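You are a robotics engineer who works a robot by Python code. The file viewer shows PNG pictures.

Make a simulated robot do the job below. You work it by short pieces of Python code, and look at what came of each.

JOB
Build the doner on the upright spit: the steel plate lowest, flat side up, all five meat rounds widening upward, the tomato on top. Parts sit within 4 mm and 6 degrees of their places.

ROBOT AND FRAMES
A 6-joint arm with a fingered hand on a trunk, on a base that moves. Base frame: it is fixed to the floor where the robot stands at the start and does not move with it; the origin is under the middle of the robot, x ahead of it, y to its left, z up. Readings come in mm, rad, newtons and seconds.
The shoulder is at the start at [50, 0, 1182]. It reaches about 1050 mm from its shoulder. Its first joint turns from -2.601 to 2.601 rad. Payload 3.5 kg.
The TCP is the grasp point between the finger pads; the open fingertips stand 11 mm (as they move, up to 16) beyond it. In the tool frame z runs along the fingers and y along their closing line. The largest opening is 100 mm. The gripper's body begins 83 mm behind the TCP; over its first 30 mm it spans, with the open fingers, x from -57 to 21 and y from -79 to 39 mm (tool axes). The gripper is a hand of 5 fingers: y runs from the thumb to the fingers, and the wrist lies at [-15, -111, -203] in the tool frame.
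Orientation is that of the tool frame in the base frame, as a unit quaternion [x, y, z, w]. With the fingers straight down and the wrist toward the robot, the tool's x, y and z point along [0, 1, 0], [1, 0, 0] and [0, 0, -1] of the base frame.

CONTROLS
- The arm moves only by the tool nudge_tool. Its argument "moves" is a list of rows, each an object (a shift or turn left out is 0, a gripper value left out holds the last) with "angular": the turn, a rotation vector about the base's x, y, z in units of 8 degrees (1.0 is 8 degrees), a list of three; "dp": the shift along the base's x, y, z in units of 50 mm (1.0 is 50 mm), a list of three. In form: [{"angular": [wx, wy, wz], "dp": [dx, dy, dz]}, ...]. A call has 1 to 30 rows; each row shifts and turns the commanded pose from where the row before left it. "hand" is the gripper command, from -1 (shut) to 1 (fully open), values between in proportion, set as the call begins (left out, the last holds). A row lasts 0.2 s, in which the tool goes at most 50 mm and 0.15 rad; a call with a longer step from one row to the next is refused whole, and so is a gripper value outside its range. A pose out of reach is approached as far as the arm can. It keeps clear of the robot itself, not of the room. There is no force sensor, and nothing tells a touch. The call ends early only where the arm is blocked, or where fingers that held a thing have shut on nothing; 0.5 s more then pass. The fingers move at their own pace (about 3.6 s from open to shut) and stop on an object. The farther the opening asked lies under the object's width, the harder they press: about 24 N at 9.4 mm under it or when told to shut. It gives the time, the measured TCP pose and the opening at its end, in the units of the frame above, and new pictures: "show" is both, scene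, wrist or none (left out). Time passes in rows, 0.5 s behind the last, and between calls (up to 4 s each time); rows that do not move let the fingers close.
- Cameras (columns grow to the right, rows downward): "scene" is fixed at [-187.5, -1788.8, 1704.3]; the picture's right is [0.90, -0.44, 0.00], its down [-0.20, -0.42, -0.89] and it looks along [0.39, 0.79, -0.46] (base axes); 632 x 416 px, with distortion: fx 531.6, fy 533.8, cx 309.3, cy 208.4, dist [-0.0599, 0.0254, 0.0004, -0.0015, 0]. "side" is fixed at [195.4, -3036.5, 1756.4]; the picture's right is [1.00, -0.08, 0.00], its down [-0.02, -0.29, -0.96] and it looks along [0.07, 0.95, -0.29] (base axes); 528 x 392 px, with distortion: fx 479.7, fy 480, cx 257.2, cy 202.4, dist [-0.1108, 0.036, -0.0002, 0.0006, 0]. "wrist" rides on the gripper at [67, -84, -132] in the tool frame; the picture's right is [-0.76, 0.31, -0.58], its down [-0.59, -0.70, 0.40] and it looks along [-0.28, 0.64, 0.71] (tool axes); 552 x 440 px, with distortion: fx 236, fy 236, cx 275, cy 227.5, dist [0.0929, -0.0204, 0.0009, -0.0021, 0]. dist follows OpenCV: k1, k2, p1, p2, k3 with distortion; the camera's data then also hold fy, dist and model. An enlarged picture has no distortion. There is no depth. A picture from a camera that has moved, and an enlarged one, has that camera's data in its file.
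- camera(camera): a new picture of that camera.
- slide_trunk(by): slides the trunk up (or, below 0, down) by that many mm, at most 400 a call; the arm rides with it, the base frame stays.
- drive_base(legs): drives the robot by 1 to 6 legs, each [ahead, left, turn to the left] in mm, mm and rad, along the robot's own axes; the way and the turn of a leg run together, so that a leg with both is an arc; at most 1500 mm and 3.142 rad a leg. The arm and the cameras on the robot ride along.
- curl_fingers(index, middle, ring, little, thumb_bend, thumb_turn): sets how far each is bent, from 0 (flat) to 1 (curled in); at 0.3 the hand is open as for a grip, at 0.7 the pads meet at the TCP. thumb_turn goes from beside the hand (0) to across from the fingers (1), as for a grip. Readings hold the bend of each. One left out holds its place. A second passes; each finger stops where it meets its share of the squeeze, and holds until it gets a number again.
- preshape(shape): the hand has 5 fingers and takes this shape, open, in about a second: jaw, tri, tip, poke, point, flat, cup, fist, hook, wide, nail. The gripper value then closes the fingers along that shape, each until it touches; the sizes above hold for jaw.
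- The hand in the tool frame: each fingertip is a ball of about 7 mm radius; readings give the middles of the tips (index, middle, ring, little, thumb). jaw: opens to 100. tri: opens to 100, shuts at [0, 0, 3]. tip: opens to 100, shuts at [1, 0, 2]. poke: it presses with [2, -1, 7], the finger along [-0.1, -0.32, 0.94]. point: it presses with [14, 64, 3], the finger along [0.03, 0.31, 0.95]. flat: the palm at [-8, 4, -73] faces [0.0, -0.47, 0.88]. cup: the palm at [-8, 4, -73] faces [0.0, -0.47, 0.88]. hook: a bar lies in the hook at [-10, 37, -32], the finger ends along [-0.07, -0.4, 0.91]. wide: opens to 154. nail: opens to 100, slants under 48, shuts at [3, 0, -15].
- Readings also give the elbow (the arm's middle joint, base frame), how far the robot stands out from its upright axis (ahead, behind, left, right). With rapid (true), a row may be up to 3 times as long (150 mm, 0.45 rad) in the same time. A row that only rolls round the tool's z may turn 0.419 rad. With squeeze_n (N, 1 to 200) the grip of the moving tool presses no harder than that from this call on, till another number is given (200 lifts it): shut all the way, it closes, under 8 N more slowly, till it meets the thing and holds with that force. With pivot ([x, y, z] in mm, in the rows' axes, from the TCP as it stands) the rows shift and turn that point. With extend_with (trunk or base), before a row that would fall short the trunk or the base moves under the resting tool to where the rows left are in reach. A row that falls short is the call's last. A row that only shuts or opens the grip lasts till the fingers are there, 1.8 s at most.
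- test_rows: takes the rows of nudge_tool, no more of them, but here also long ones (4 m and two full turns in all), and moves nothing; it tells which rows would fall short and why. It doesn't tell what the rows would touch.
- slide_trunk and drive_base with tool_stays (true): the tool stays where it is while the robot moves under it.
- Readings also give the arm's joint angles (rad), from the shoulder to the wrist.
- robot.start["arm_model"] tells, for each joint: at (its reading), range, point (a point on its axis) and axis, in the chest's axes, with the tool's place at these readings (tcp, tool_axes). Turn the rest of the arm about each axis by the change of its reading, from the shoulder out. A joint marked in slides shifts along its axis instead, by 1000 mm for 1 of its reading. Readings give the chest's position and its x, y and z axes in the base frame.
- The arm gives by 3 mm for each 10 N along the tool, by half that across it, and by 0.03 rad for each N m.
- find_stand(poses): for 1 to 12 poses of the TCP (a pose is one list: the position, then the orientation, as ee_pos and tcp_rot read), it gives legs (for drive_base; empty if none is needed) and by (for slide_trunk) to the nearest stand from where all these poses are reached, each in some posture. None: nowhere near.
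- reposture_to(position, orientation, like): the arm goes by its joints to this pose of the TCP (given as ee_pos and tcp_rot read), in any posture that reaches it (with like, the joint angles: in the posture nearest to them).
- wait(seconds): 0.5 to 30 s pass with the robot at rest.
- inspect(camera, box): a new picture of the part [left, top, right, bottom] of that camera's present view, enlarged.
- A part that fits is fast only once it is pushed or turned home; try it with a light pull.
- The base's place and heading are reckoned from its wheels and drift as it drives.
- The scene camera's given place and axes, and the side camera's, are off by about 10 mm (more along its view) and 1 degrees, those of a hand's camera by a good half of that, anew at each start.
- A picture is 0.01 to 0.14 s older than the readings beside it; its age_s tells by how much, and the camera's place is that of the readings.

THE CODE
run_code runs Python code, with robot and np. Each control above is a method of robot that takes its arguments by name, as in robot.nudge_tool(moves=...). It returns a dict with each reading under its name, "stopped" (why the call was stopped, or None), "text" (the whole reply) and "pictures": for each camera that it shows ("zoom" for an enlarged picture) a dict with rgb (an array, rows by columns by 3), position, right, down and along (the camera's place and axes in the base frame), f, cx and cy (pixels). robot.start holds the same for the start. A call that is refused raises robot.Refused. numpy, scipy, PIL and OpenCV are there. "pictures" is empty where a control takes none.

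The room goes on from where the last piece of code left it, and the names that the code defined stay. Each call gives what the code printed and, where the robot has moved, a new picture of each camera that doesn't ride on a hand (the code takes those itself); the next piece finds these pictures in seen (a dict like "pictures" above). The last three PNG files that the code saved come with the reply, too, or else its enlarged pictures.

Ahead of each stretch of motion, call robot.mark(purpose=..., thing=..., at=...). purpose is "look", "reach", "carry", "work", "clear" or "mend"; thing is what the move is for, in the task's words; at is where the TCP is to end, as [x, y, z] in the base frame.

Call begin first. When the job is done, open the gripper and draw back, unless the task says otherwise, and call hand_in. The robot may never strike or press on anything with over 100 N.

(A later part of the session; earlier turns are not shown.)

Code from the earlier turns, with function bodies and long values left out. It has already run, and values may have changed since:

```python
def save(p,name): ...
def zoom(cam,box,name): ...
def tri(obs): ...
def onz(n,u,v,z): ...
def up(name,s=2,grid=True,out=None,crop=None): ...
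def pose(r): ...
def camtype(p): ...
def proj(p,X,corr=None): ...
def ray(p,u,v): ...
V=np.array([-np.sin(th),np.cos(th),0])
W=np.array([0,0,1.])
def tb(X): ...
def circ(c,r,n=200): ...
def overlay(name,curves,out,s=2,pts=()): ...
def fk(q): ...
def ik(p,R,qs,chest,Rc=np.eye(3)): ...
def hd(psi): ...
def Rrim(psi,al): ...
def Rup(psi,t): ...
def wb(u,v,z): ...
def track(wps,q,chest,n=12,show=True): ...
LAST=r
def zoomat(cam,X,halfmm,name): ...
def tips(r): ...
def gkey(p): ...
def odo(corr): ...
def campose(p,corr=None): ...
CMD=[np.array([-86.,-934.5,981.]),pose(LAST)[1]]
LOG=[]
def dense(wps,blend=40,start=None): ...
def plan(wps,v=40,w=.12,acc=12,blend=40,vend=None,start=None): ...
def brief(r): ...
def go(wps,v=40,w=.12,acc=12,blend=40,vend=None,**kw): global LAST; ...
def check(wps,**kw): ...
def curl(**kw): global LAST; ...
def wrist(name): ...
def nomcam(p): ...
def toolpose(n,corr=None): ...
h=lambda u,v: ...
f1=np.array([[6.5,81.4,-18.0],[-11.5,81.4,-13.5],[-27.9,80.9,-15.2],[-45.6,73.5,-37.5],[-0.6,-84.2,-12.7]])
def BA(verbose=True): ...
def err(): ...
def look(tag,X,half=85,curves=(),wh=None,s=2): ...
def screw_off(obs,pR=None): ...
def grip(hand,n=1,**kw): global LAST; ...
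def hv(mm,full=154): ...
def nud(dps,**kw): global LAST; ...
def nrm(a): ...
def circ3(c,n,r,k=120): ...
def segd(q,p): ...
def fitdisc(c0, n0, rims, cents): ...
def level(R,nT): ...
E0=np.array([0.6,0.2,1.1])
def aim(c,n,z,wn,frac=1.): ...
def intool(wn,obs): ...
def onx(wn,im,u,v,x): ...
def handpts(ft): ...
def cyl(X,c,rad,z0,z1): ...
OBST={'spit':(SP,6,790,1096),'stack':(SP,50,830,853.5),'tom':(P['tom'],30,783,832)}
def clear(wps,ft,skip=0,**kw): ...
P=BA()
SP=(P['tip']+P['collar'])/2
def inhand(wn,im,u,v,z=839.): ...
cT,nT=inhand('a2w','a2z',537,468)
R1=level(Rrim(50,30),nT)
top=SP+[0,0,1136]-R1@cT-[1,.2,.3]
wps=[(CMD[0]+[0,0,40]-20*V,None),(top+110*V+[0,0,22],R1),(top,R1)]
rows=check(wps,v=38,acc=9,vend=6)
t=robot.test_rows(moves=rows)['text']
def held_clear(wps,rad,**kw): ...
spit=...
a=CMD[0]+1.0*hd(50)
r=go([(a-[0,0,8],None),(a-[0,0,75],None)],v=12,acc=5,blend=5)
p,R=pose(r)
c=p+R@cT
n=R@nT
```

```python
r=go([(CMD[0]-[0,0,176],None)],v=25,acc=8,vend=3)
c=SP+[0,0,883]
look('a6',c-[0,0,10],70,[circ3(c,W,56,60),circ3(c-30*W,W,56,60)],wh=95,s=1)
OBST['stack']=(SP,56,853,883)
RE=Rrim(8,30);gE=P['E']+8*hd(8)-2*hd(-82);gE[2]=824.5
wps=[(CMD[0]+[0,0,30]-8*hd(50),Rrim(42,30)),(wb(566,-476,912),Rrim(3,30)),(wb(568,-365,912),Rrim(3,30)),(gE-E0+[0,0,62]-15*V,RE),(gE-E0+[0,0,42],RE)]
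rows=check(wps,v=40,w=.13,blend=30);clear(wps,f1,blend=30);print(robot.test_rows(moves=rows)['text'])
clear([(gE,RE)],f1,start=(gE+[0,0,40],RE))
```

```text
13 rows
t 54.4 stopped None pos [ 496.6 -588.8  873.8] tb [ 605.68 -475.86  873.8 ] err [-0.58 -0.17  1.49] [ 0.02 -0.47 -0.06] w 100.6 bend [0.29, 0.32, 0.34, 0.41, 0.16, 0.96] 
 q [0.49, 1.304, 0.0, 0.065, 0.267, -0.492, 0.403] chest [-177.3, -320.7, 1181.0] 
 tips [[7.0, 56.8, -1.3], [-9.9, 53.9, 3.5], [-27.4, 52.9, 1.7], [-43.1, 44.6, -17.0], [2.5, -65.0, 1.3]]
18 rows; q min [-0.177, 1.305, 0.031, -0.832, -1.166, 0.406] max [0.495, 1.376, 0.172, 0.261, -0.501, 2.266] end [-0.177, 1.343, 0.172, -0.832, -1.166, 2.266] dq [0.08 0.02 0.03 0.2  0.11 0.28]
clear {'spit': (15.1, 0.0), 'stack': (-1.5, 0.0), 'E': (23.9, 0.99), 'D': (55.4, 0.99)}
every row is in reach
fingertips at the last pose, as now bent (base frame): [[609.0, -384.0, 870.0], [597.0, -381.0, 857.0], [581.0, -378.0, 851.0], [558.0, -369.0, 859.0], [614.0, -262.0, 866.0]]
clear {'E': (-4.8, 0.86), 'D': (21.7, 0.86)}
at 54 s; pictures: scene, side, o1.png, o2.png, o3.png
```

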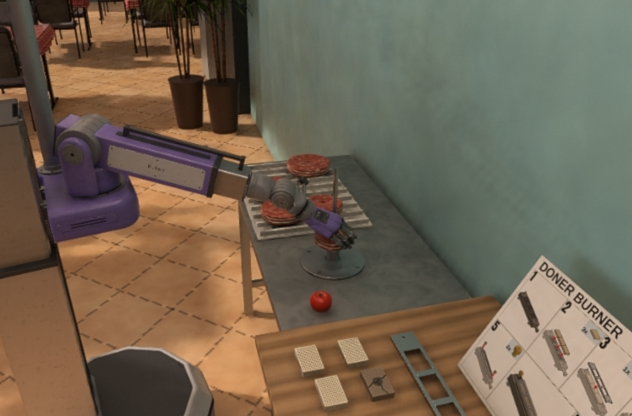

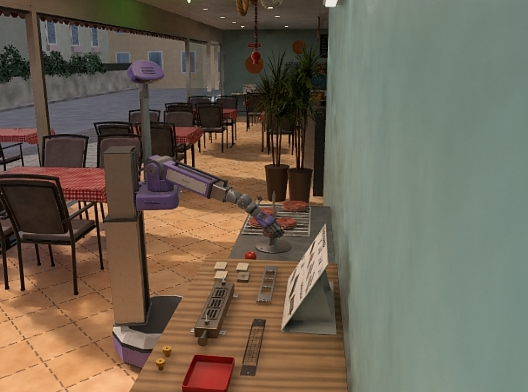

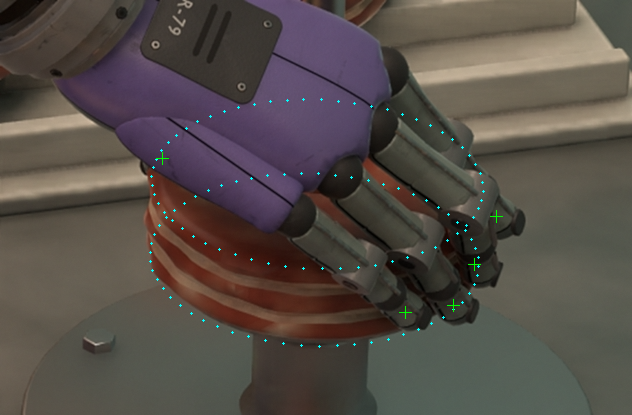

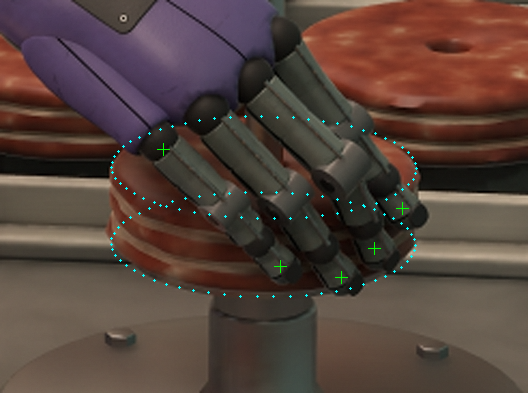

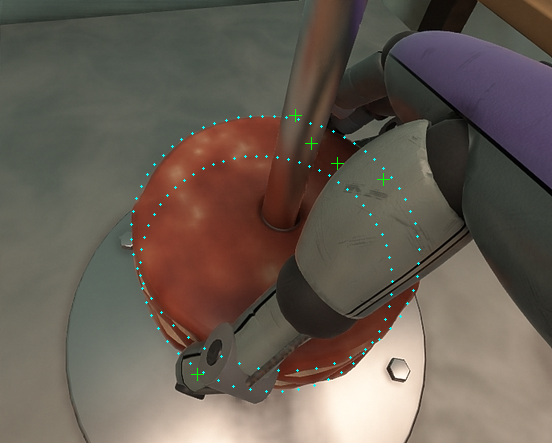

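```python
robot.mark(purpose='clear',thing='smallest meat round',at=CMD[0].tolist())
r=nud([[0,0,0]],hand=hv(148))
if r['width']>125:
    gE=P['E']+8*hd(8)-3*hd(-82);gE[2]=824.5
    robot.mark(purpose='reach',thing='second meat round',at=gE.tolist())
    wps=[(CMD[0]+[0,0,30]-8*hd(50),Rrim(44,30)),(wb(566,-476,914),Rrim(3,30)),(wb(568,-365,912),Rrim(3,30)),(gE-E0+[0,0,62]-15*V,RE),(gE-E0+[0,0,40],RE)]
    r=go(wps,v=40,w=.13,blend=30)
    look('e1',P['E']+[0,0,20],90,[circ(P['E'],64,60),circ(P['E'],9,20)],wh=95)
```

```text
t 56.5 stopped None pos [ 497.7 -588.7  872.8] tb [ 606.74 -475.54  872.8 ] err [ 0.52 -0.07  0.49] [ 0.08 -0.07  0.09] w 147.7 bend [0.13, 0.15, 0.12, 0.0, 0.0, 1.0] 
 q [0.492, 1.306, 0.0, 0.065, 0.265, -0.501, 0.403] chest [-177.3, -321.1, 1180.9] 
 tips [[6.7, 80.4, -17.4], [-11.4, 81.0, -13.1], [-26.4, 81.4, -17.3], [-46.7, 73.9, -39.6], [-2.7, -82.5, -12.9]]
18 rows
t 61.3 stopped None pos [ 604.8 -326.2  863.3] tb [ 658.38 -196.78  863.3 ] err [-0.73 -0.92 -0.1 ] [-0.05 -0.05 -0.11] w 147.8 bend [0.13, 0.15, 0.12, 0.0, 0.0, 1.0] 
 q [-0.183, 1.34, 0.0, 0.173, -0.833, -1.168, 2.272] chest [-177.2, -320.1, 1181.5] 
 tips [[6.7, 80.4, -17.4], [-11.4, 81.0, -13.1], [-26.4, 81.4, -17.3], [-46.7, 73.9, -39.6], [-0.4, -82.9, -12.5]]
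at 61 s; pictures: scene, side, o1.png, o2.png, o3.png
```

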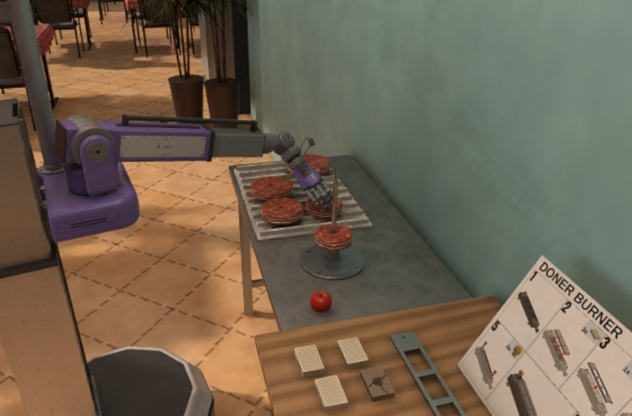

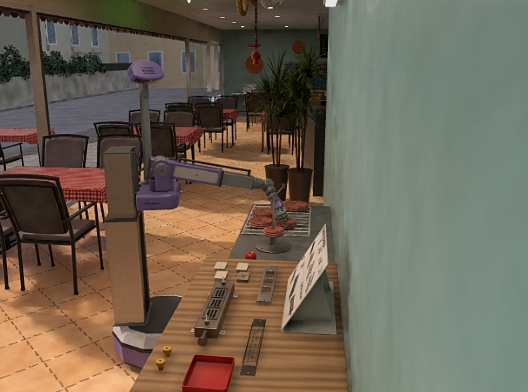

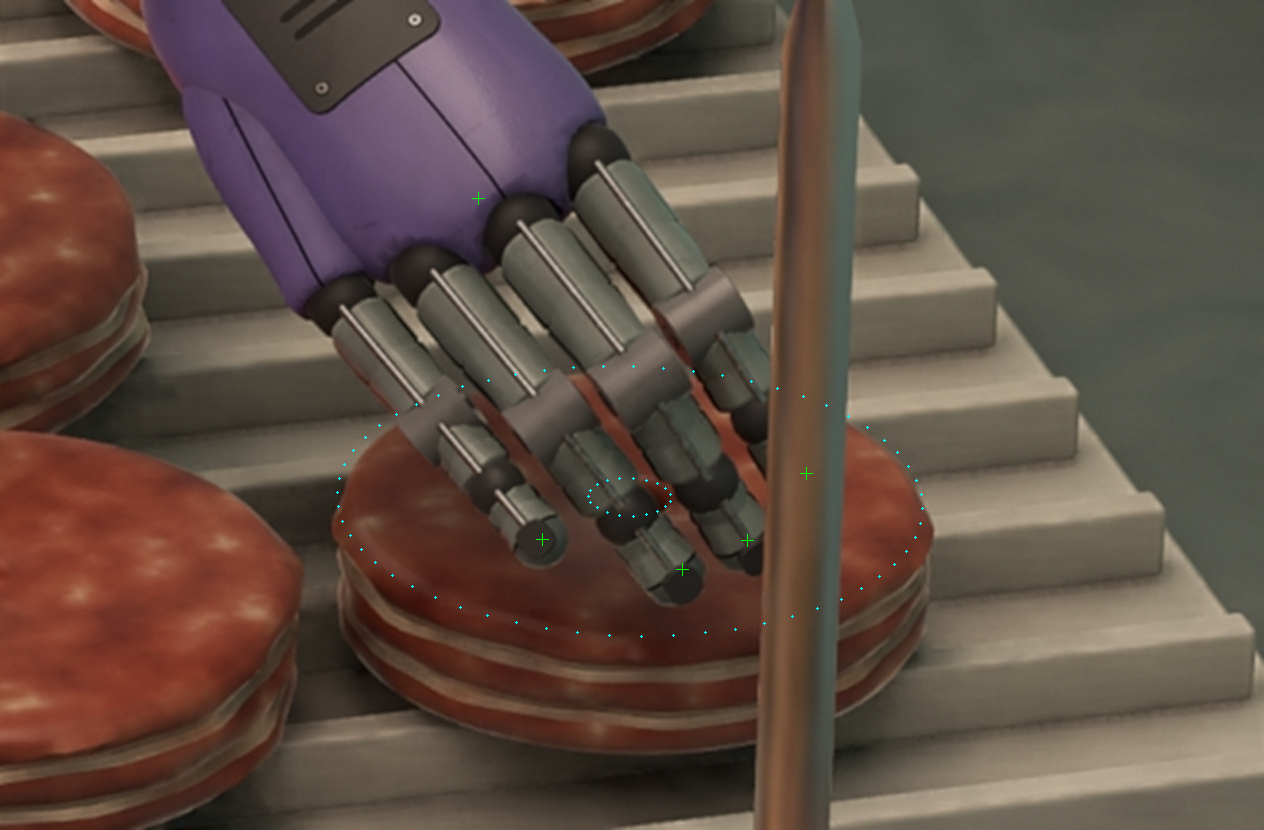

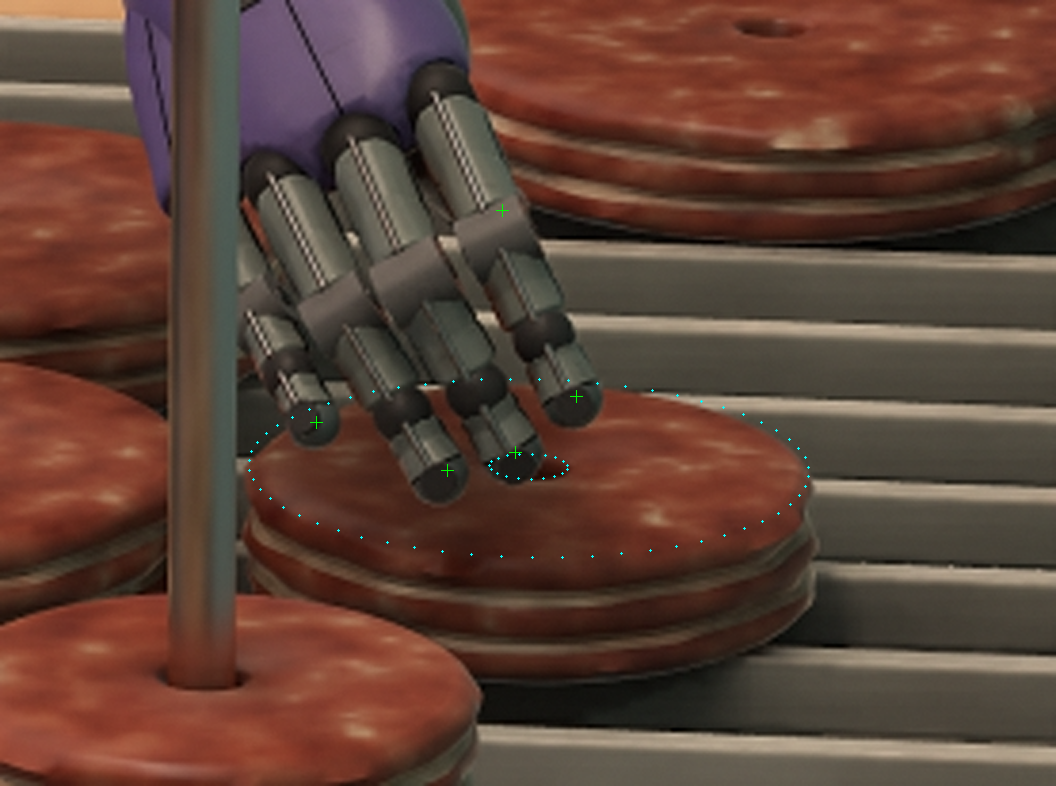

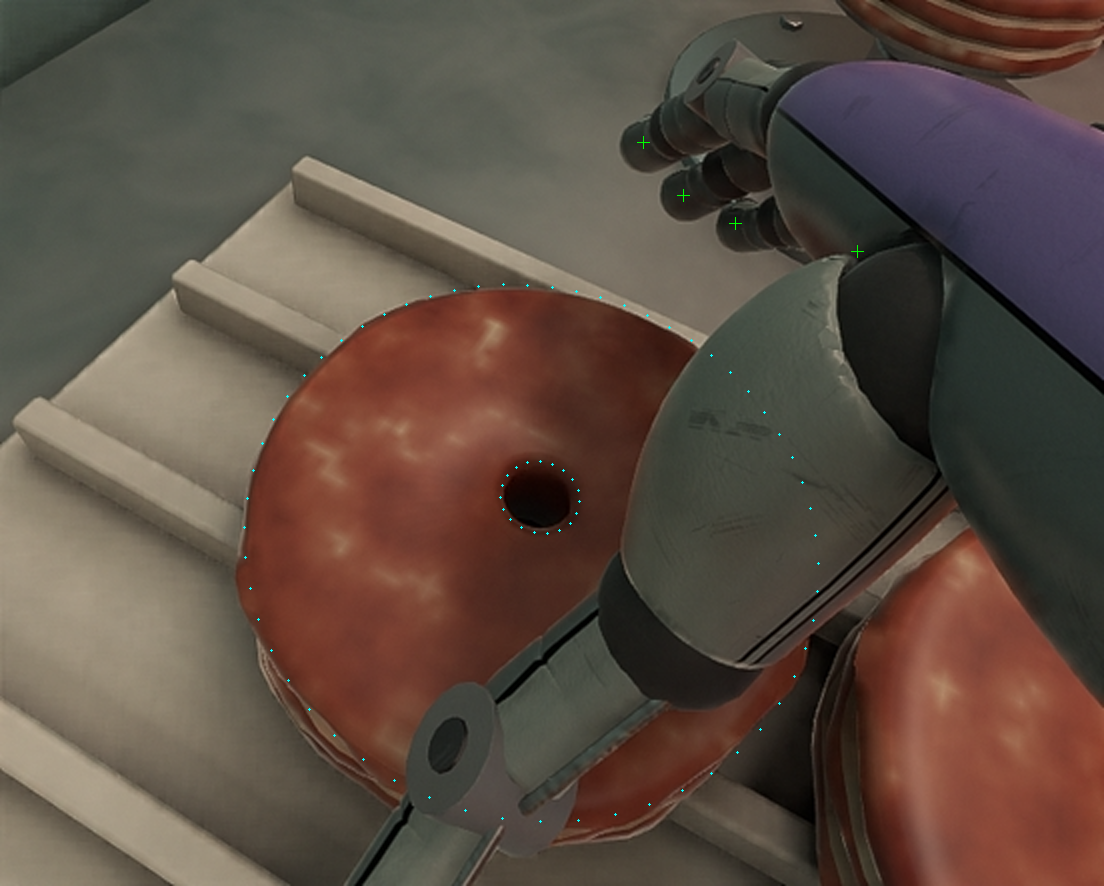

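```python
g=gE-[-.7,-.9,.2];g[2]=823
r=go([(g,RE)],v=16,acc=8,vend=4)
r=nud([[0,0,0]]*5,hand=hv(100),squeeze_n=24)
look('e2',P['E'],75,[circ(P['E'],64,60),circ(P['E'],9,20)],wh=90)
```

```text
6 rows
t 63.0 stopped None pos [ 607.3 -323.2  824.5] tb [ 660.22 -193.33  824.5 ] err [0.47 0.98 1.5 ] [ 0.39 -0.06  0.01] w 149.8 bend [0.13, 0.15, 0.12, 0.0, 0.0, 1.0] 
 q [-0.183, 1.285, 0.0, 0.185, -0.848, -1.127, 2.318] chest [-177.6, -320.0, 1181.5] 
 tips [[6.7, 80.4, -17.4], [-11.4, 81.0, -13.1], [-26.4, 81.4, -17.3], [-46.7, 73.9, -39.6], [0.1, -85.4, -13.9]]
t 64.9 stopped None pos [ 607.3 -323.8  825.9] tb [ 660.34 -193.92  825.9 ] err [0.47 0.38 2.9 ] [ 0.23 -0.06 -0.27] w 125.0 bend [0.21, 0.23, 0.22, 0.24, 0.0, 1.0] 
 q [-0.183, 1.286, 0.0, 0.185, -0.848, -1.133, 2.318] chest [-178.0, -319.6, 1181.6] 
 tips [[8.5, 69.4, -9.2], [-11.5, 69.7, -4.4], [-27.6, 69.4, -7.0], [-43.3, 58.6, -23.5], [1.9, -71.3, -3.5]]
at 65 s; pictures: scene, side, o1.png, o2.png, o3.png
```

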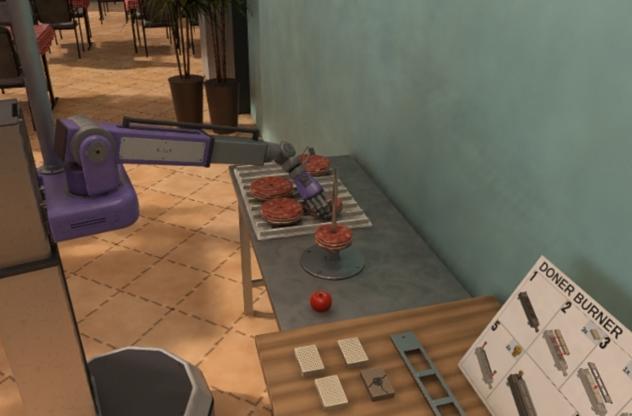

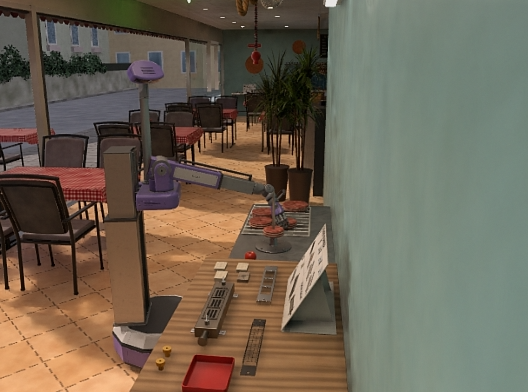

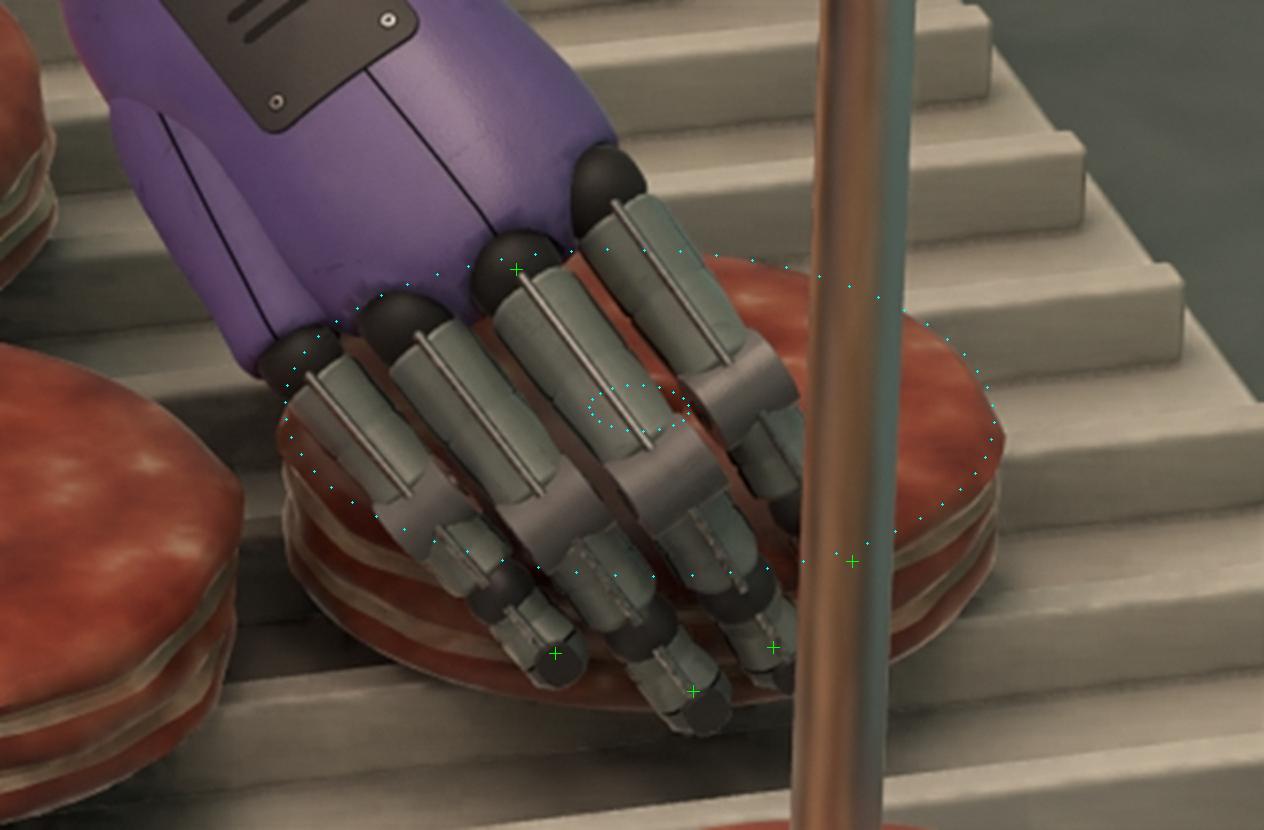

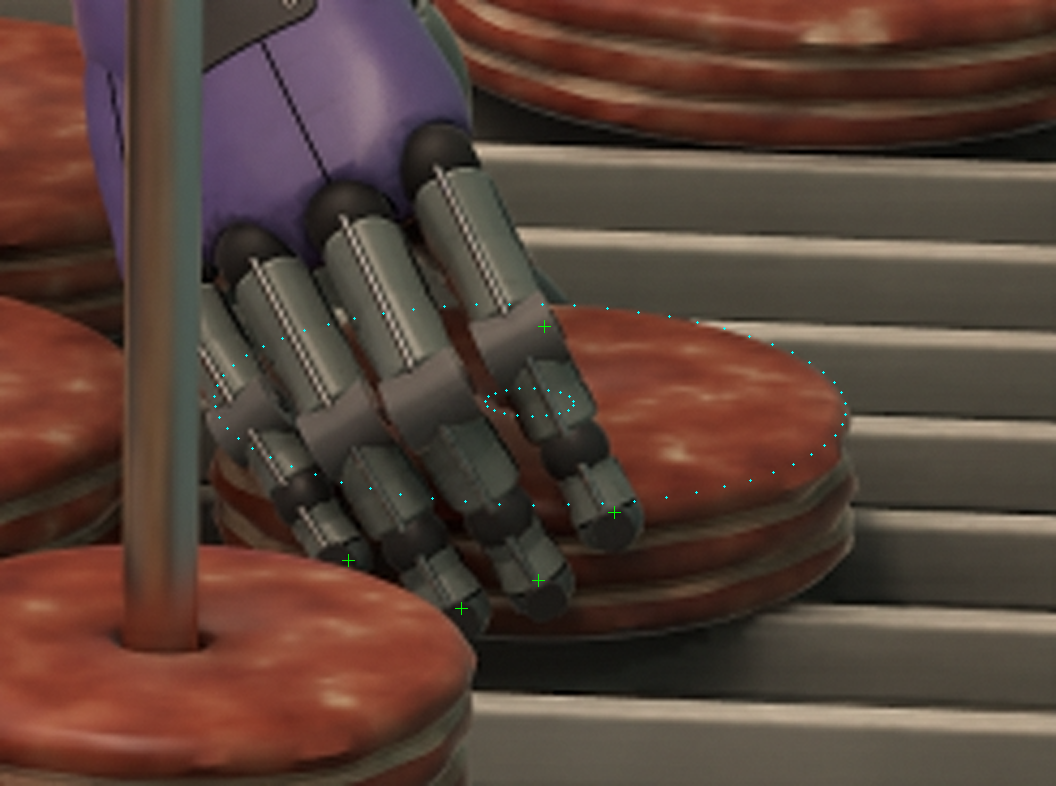

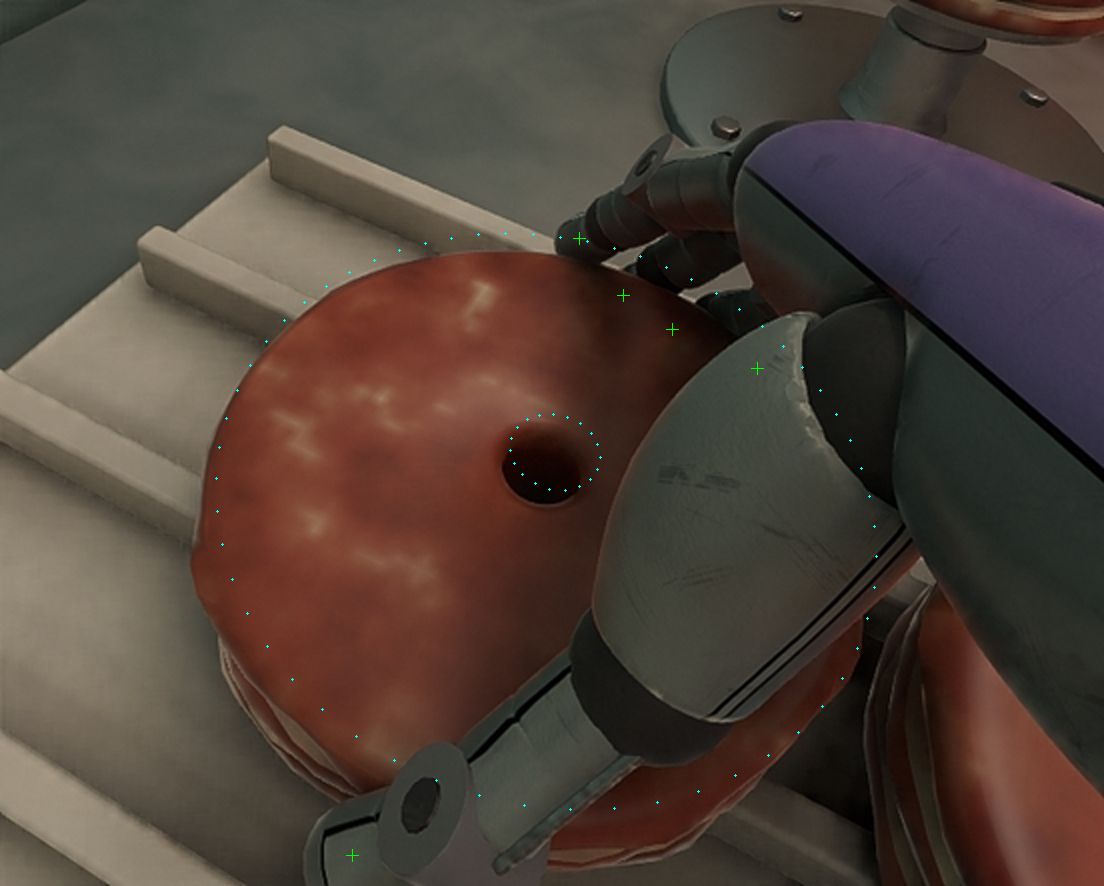

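```python
cT,nT=inhand('e2w','e2z',541,463);print(cT,nT)
robot.mark(purpose='carry',thing='second meat round',at=(SP+[0,0,900]).tolist())
r=go([(CMD[0]+[0,0,25],None)],v=10,acc=4)
p,R=pose(r);c=p+R@cT;n=R@nT
look('e3',c,75,[circ3(c,n,64,60),circ3(c-30*n,n,64,60),circ3(c,n,9,20)],wh=90)
```

```text
[  0.83   0.37 -15.92] [ 0.5  -0.   -0.87]
5 rows
t 66.4 stopped None pos [ 607.5 -324.9  849.7] tb [ 660.76 -194.96  849.7 ] err [ 0.67 -0.72  1.7 ] [ 0.32  0.08 -0.13] w 83.6 bend [0.41, 0.3, 0.24, 0.34, 0.35, 0.98] 
 q [-0.182, 1.321, 0.0, 0.178, -0.836, -1.152, 2.286] chest [-178.1, -319.8, 1181.7] 
 tips [[5.5, 43.7, 2.9], [-11.4, 57.0, 2.8], [-26.4, 68.4, -5.4], [-43.3, 51.6, -18.8], [4.1, -49.5, 4.1]]
at 66 s; pictures: scene, side, o1.png, o2.png, o3.png
```

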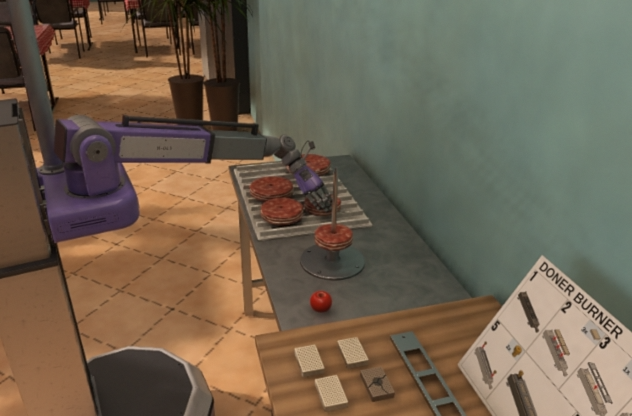

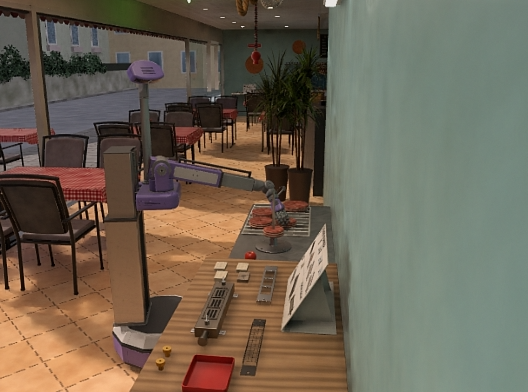

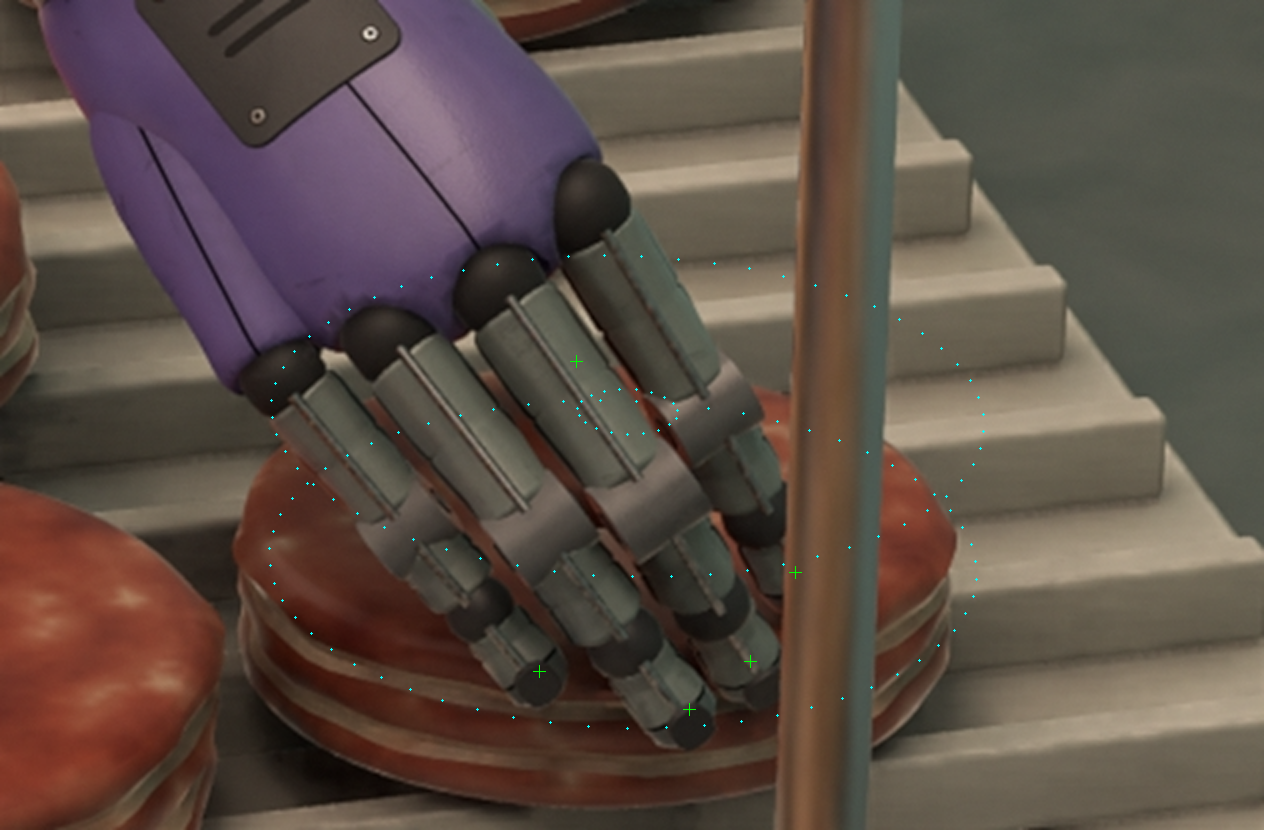

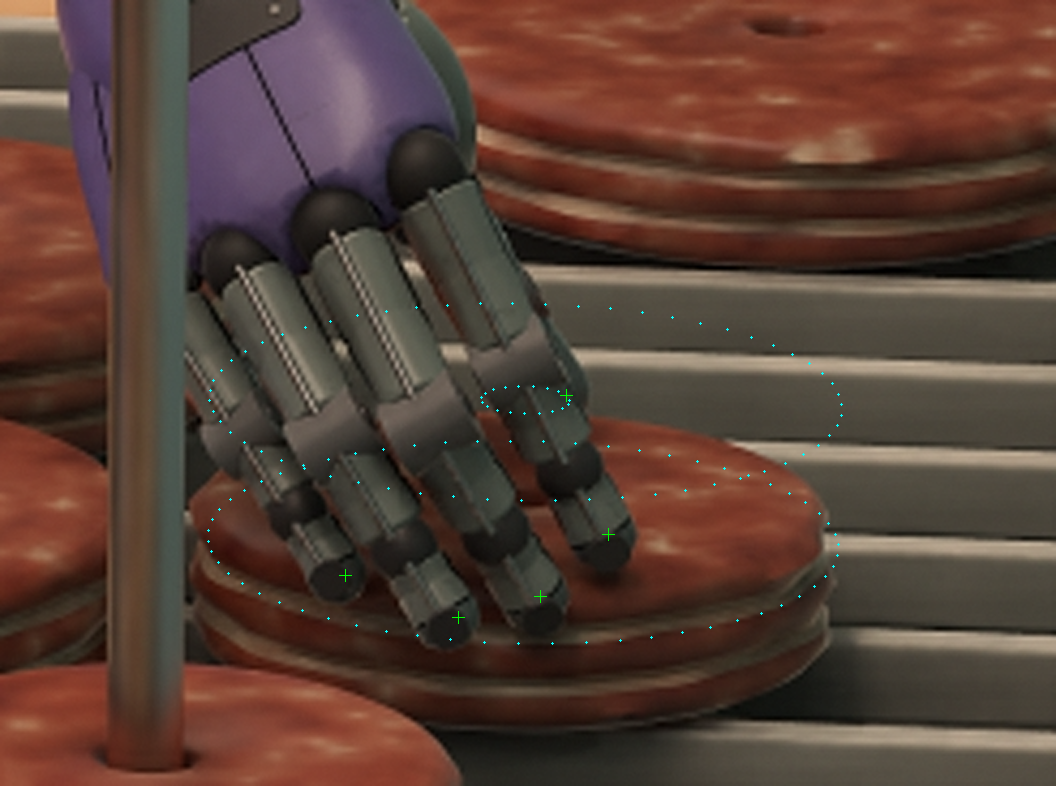

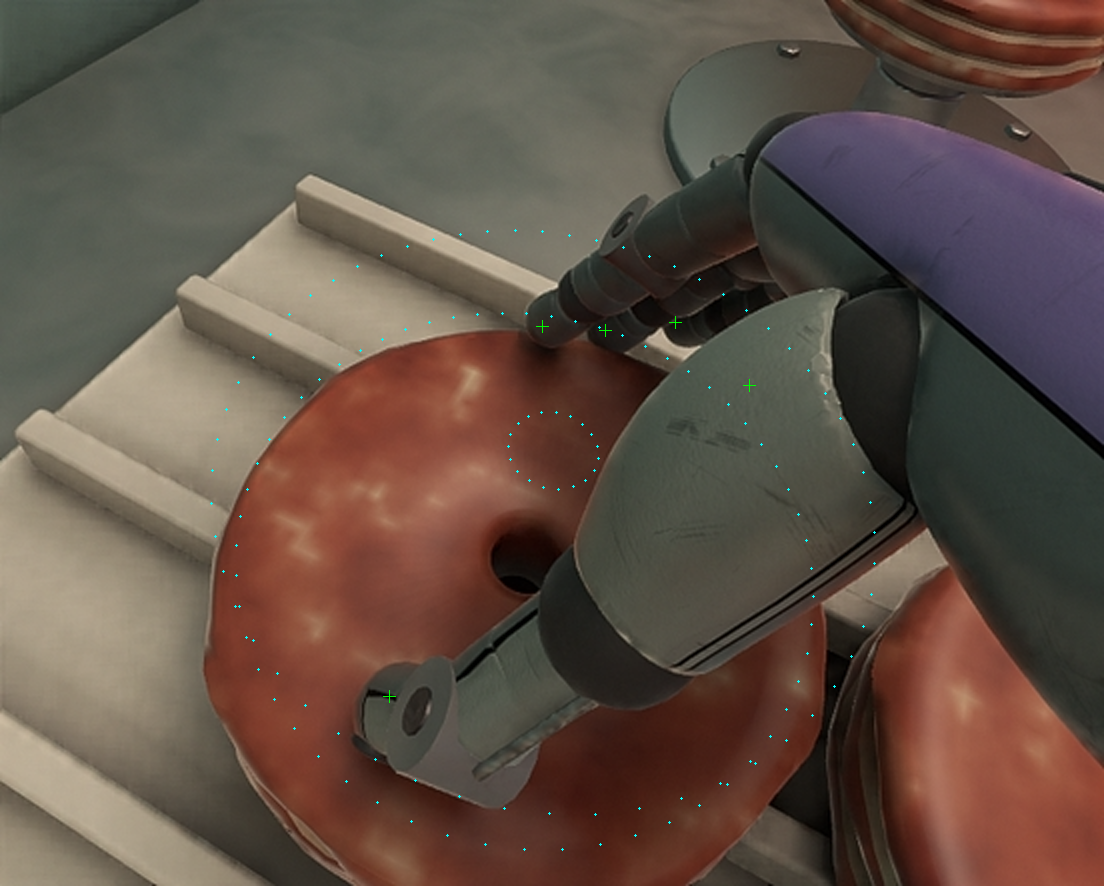

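```python
robot.mark(purpose='mend',thing='second meat round',at=gE.tolist())
r=curl(index=.06,middle=.08,ring=.06,little=.02,thumb_bend=.23,thumb_turn=.98)
look('e4',P['E']+[0,0,25],85,[circ(P['E'],64,60),circ(P['E'],9,20)],wh=95)
```

```text
t 67.7 stopped None pos [ 607.5 -325.2  846.8] tb [ 660.82 -195.25  846.8 ] err [ 0.67 -1.02 -1.2 ] [ 0.06 -0.05 -0.08] w 111.3 bend [0.22, 0.09, 0.06, 0.05, 0.05, 1.0] 
 q [-0.183, 1.318, 0.0, 0.18, -0.84, -1.152, 2.29] chest [-177.4, -320.4, 1181.9] 
 tips [[7.7, 66.1, -5.3], [-11.1, 91.4, -12.4], [-31.9, 87.2, -18.3], [-52.1, 70.2, -34.1], [5.5, -60.1, 2.3]]
at 68 s; pictures: scene, side, o1.png, o2.png, o3.png
```

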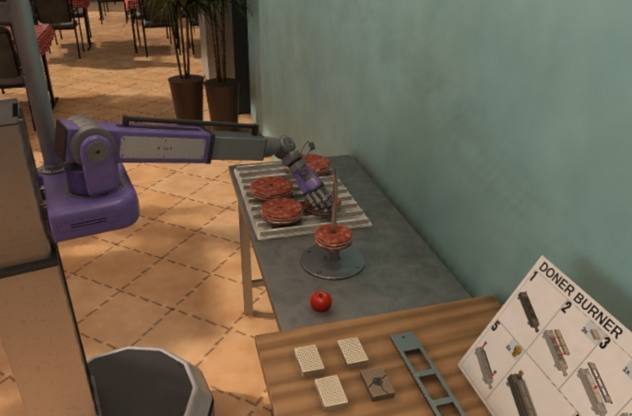

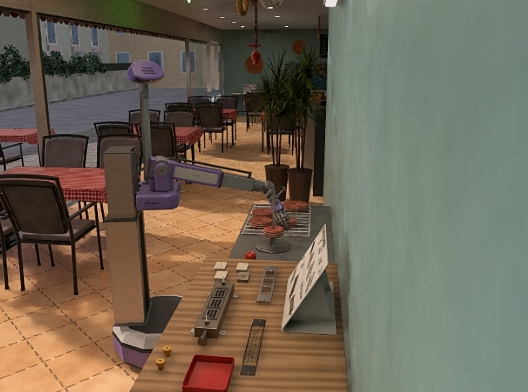

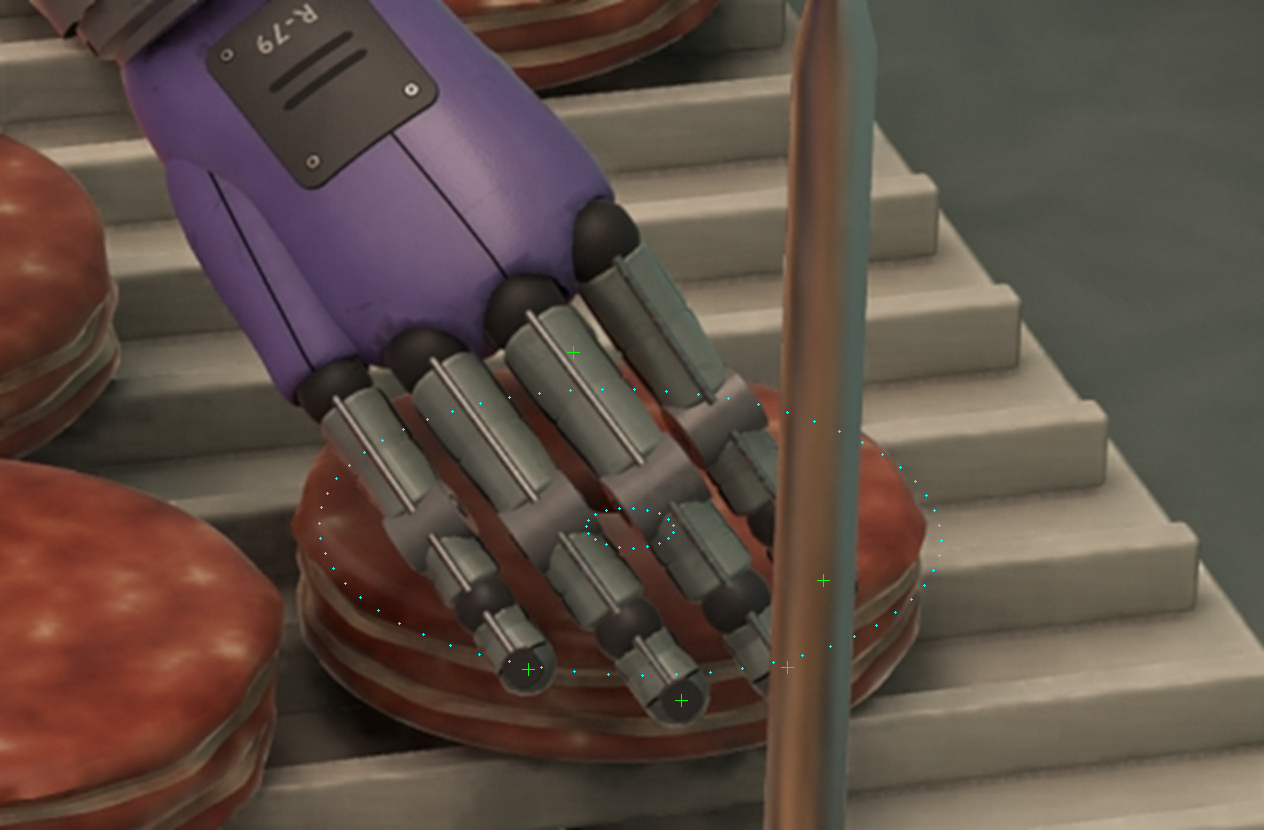

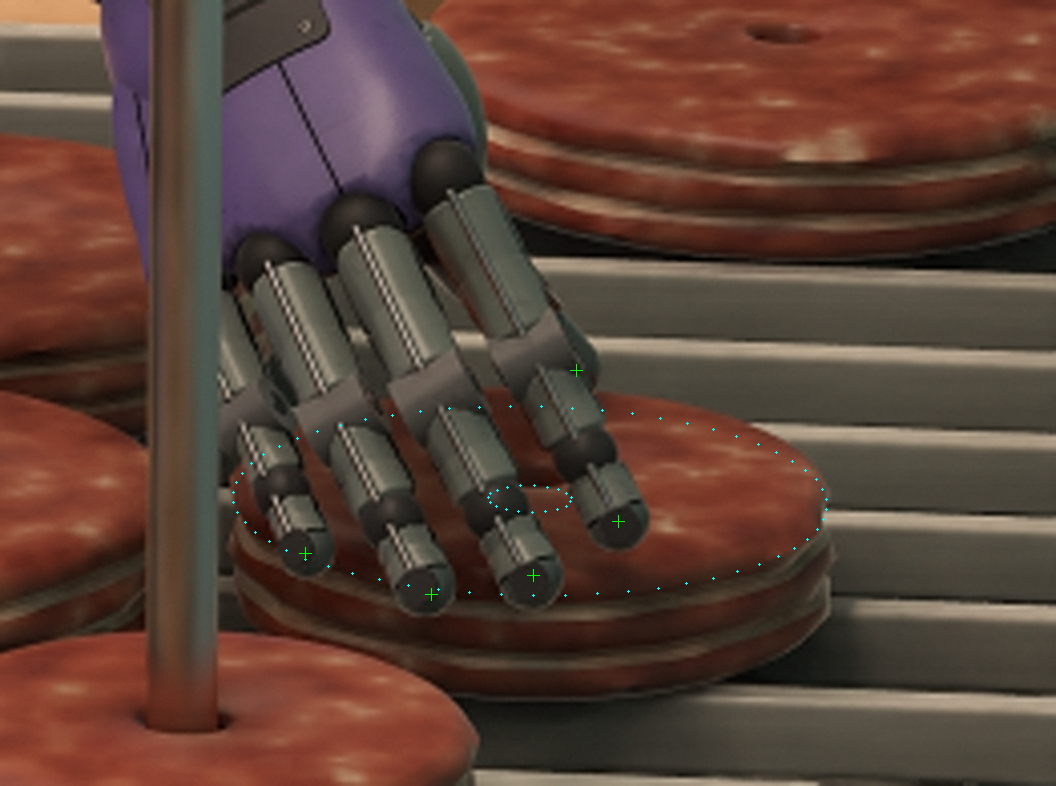

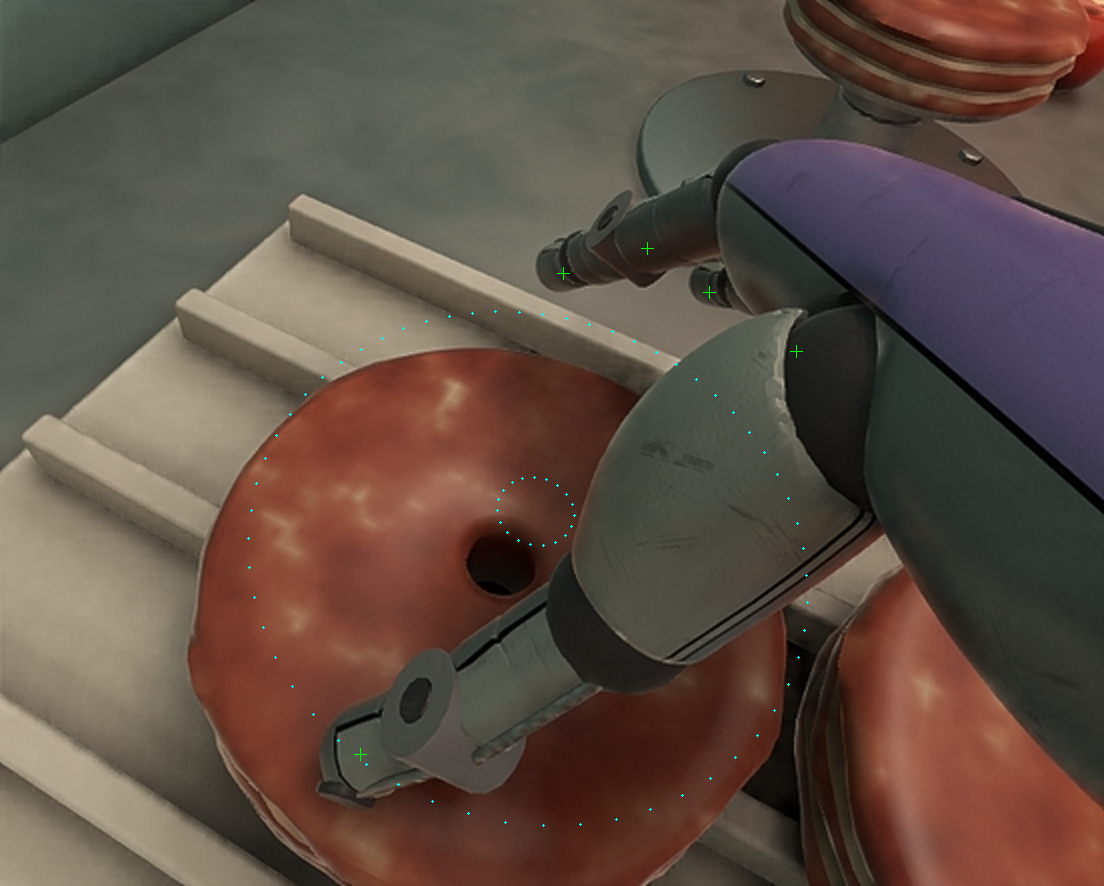

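```python
def rest(s=.5):
    global LAST
    r=robot.wait(seconds=s);LAST=r;LOG.append(r);brief(r);return r
r=rest()
E2=onz('e4z',*h(500,561),839);print(tb(E2),tb(P['E']))
look('e5',E2+[0,0,25],85,[circ(E2,64,60),circ(E2,9,20)],wh=95)
```

```text
t 68.2 stopped None pos [ 607.5 -325.2  846.7] tb [ 660.82 -195.25  846.7 ] err [ 0.67 -1.02 -1.3 ] [ 0.06 -0.05 -0.08] w 124.6 bend [0.16, 0.08, 0.06, 0.01, 0.22, 0.96] 
 q [-0.183, 1.318, 0.0, 0.18, -0.841, -1.154, 2.29] chest [-177.4, -320.4, 1181.9] 
 tips [[9.0, 74.2, -9.0], [-11.1, 91.4, -12.4], [-31.9, 87.2, -18.3], [-51.6, 71.9, -37.2], [5.4, -64.9, 2.9]]
[ 653.62 -183.9   839.  ] [ 651.96 -199.49  839.08]
at 68 s; pictures: scene, side, o1.png, o2.png, o3.png
```

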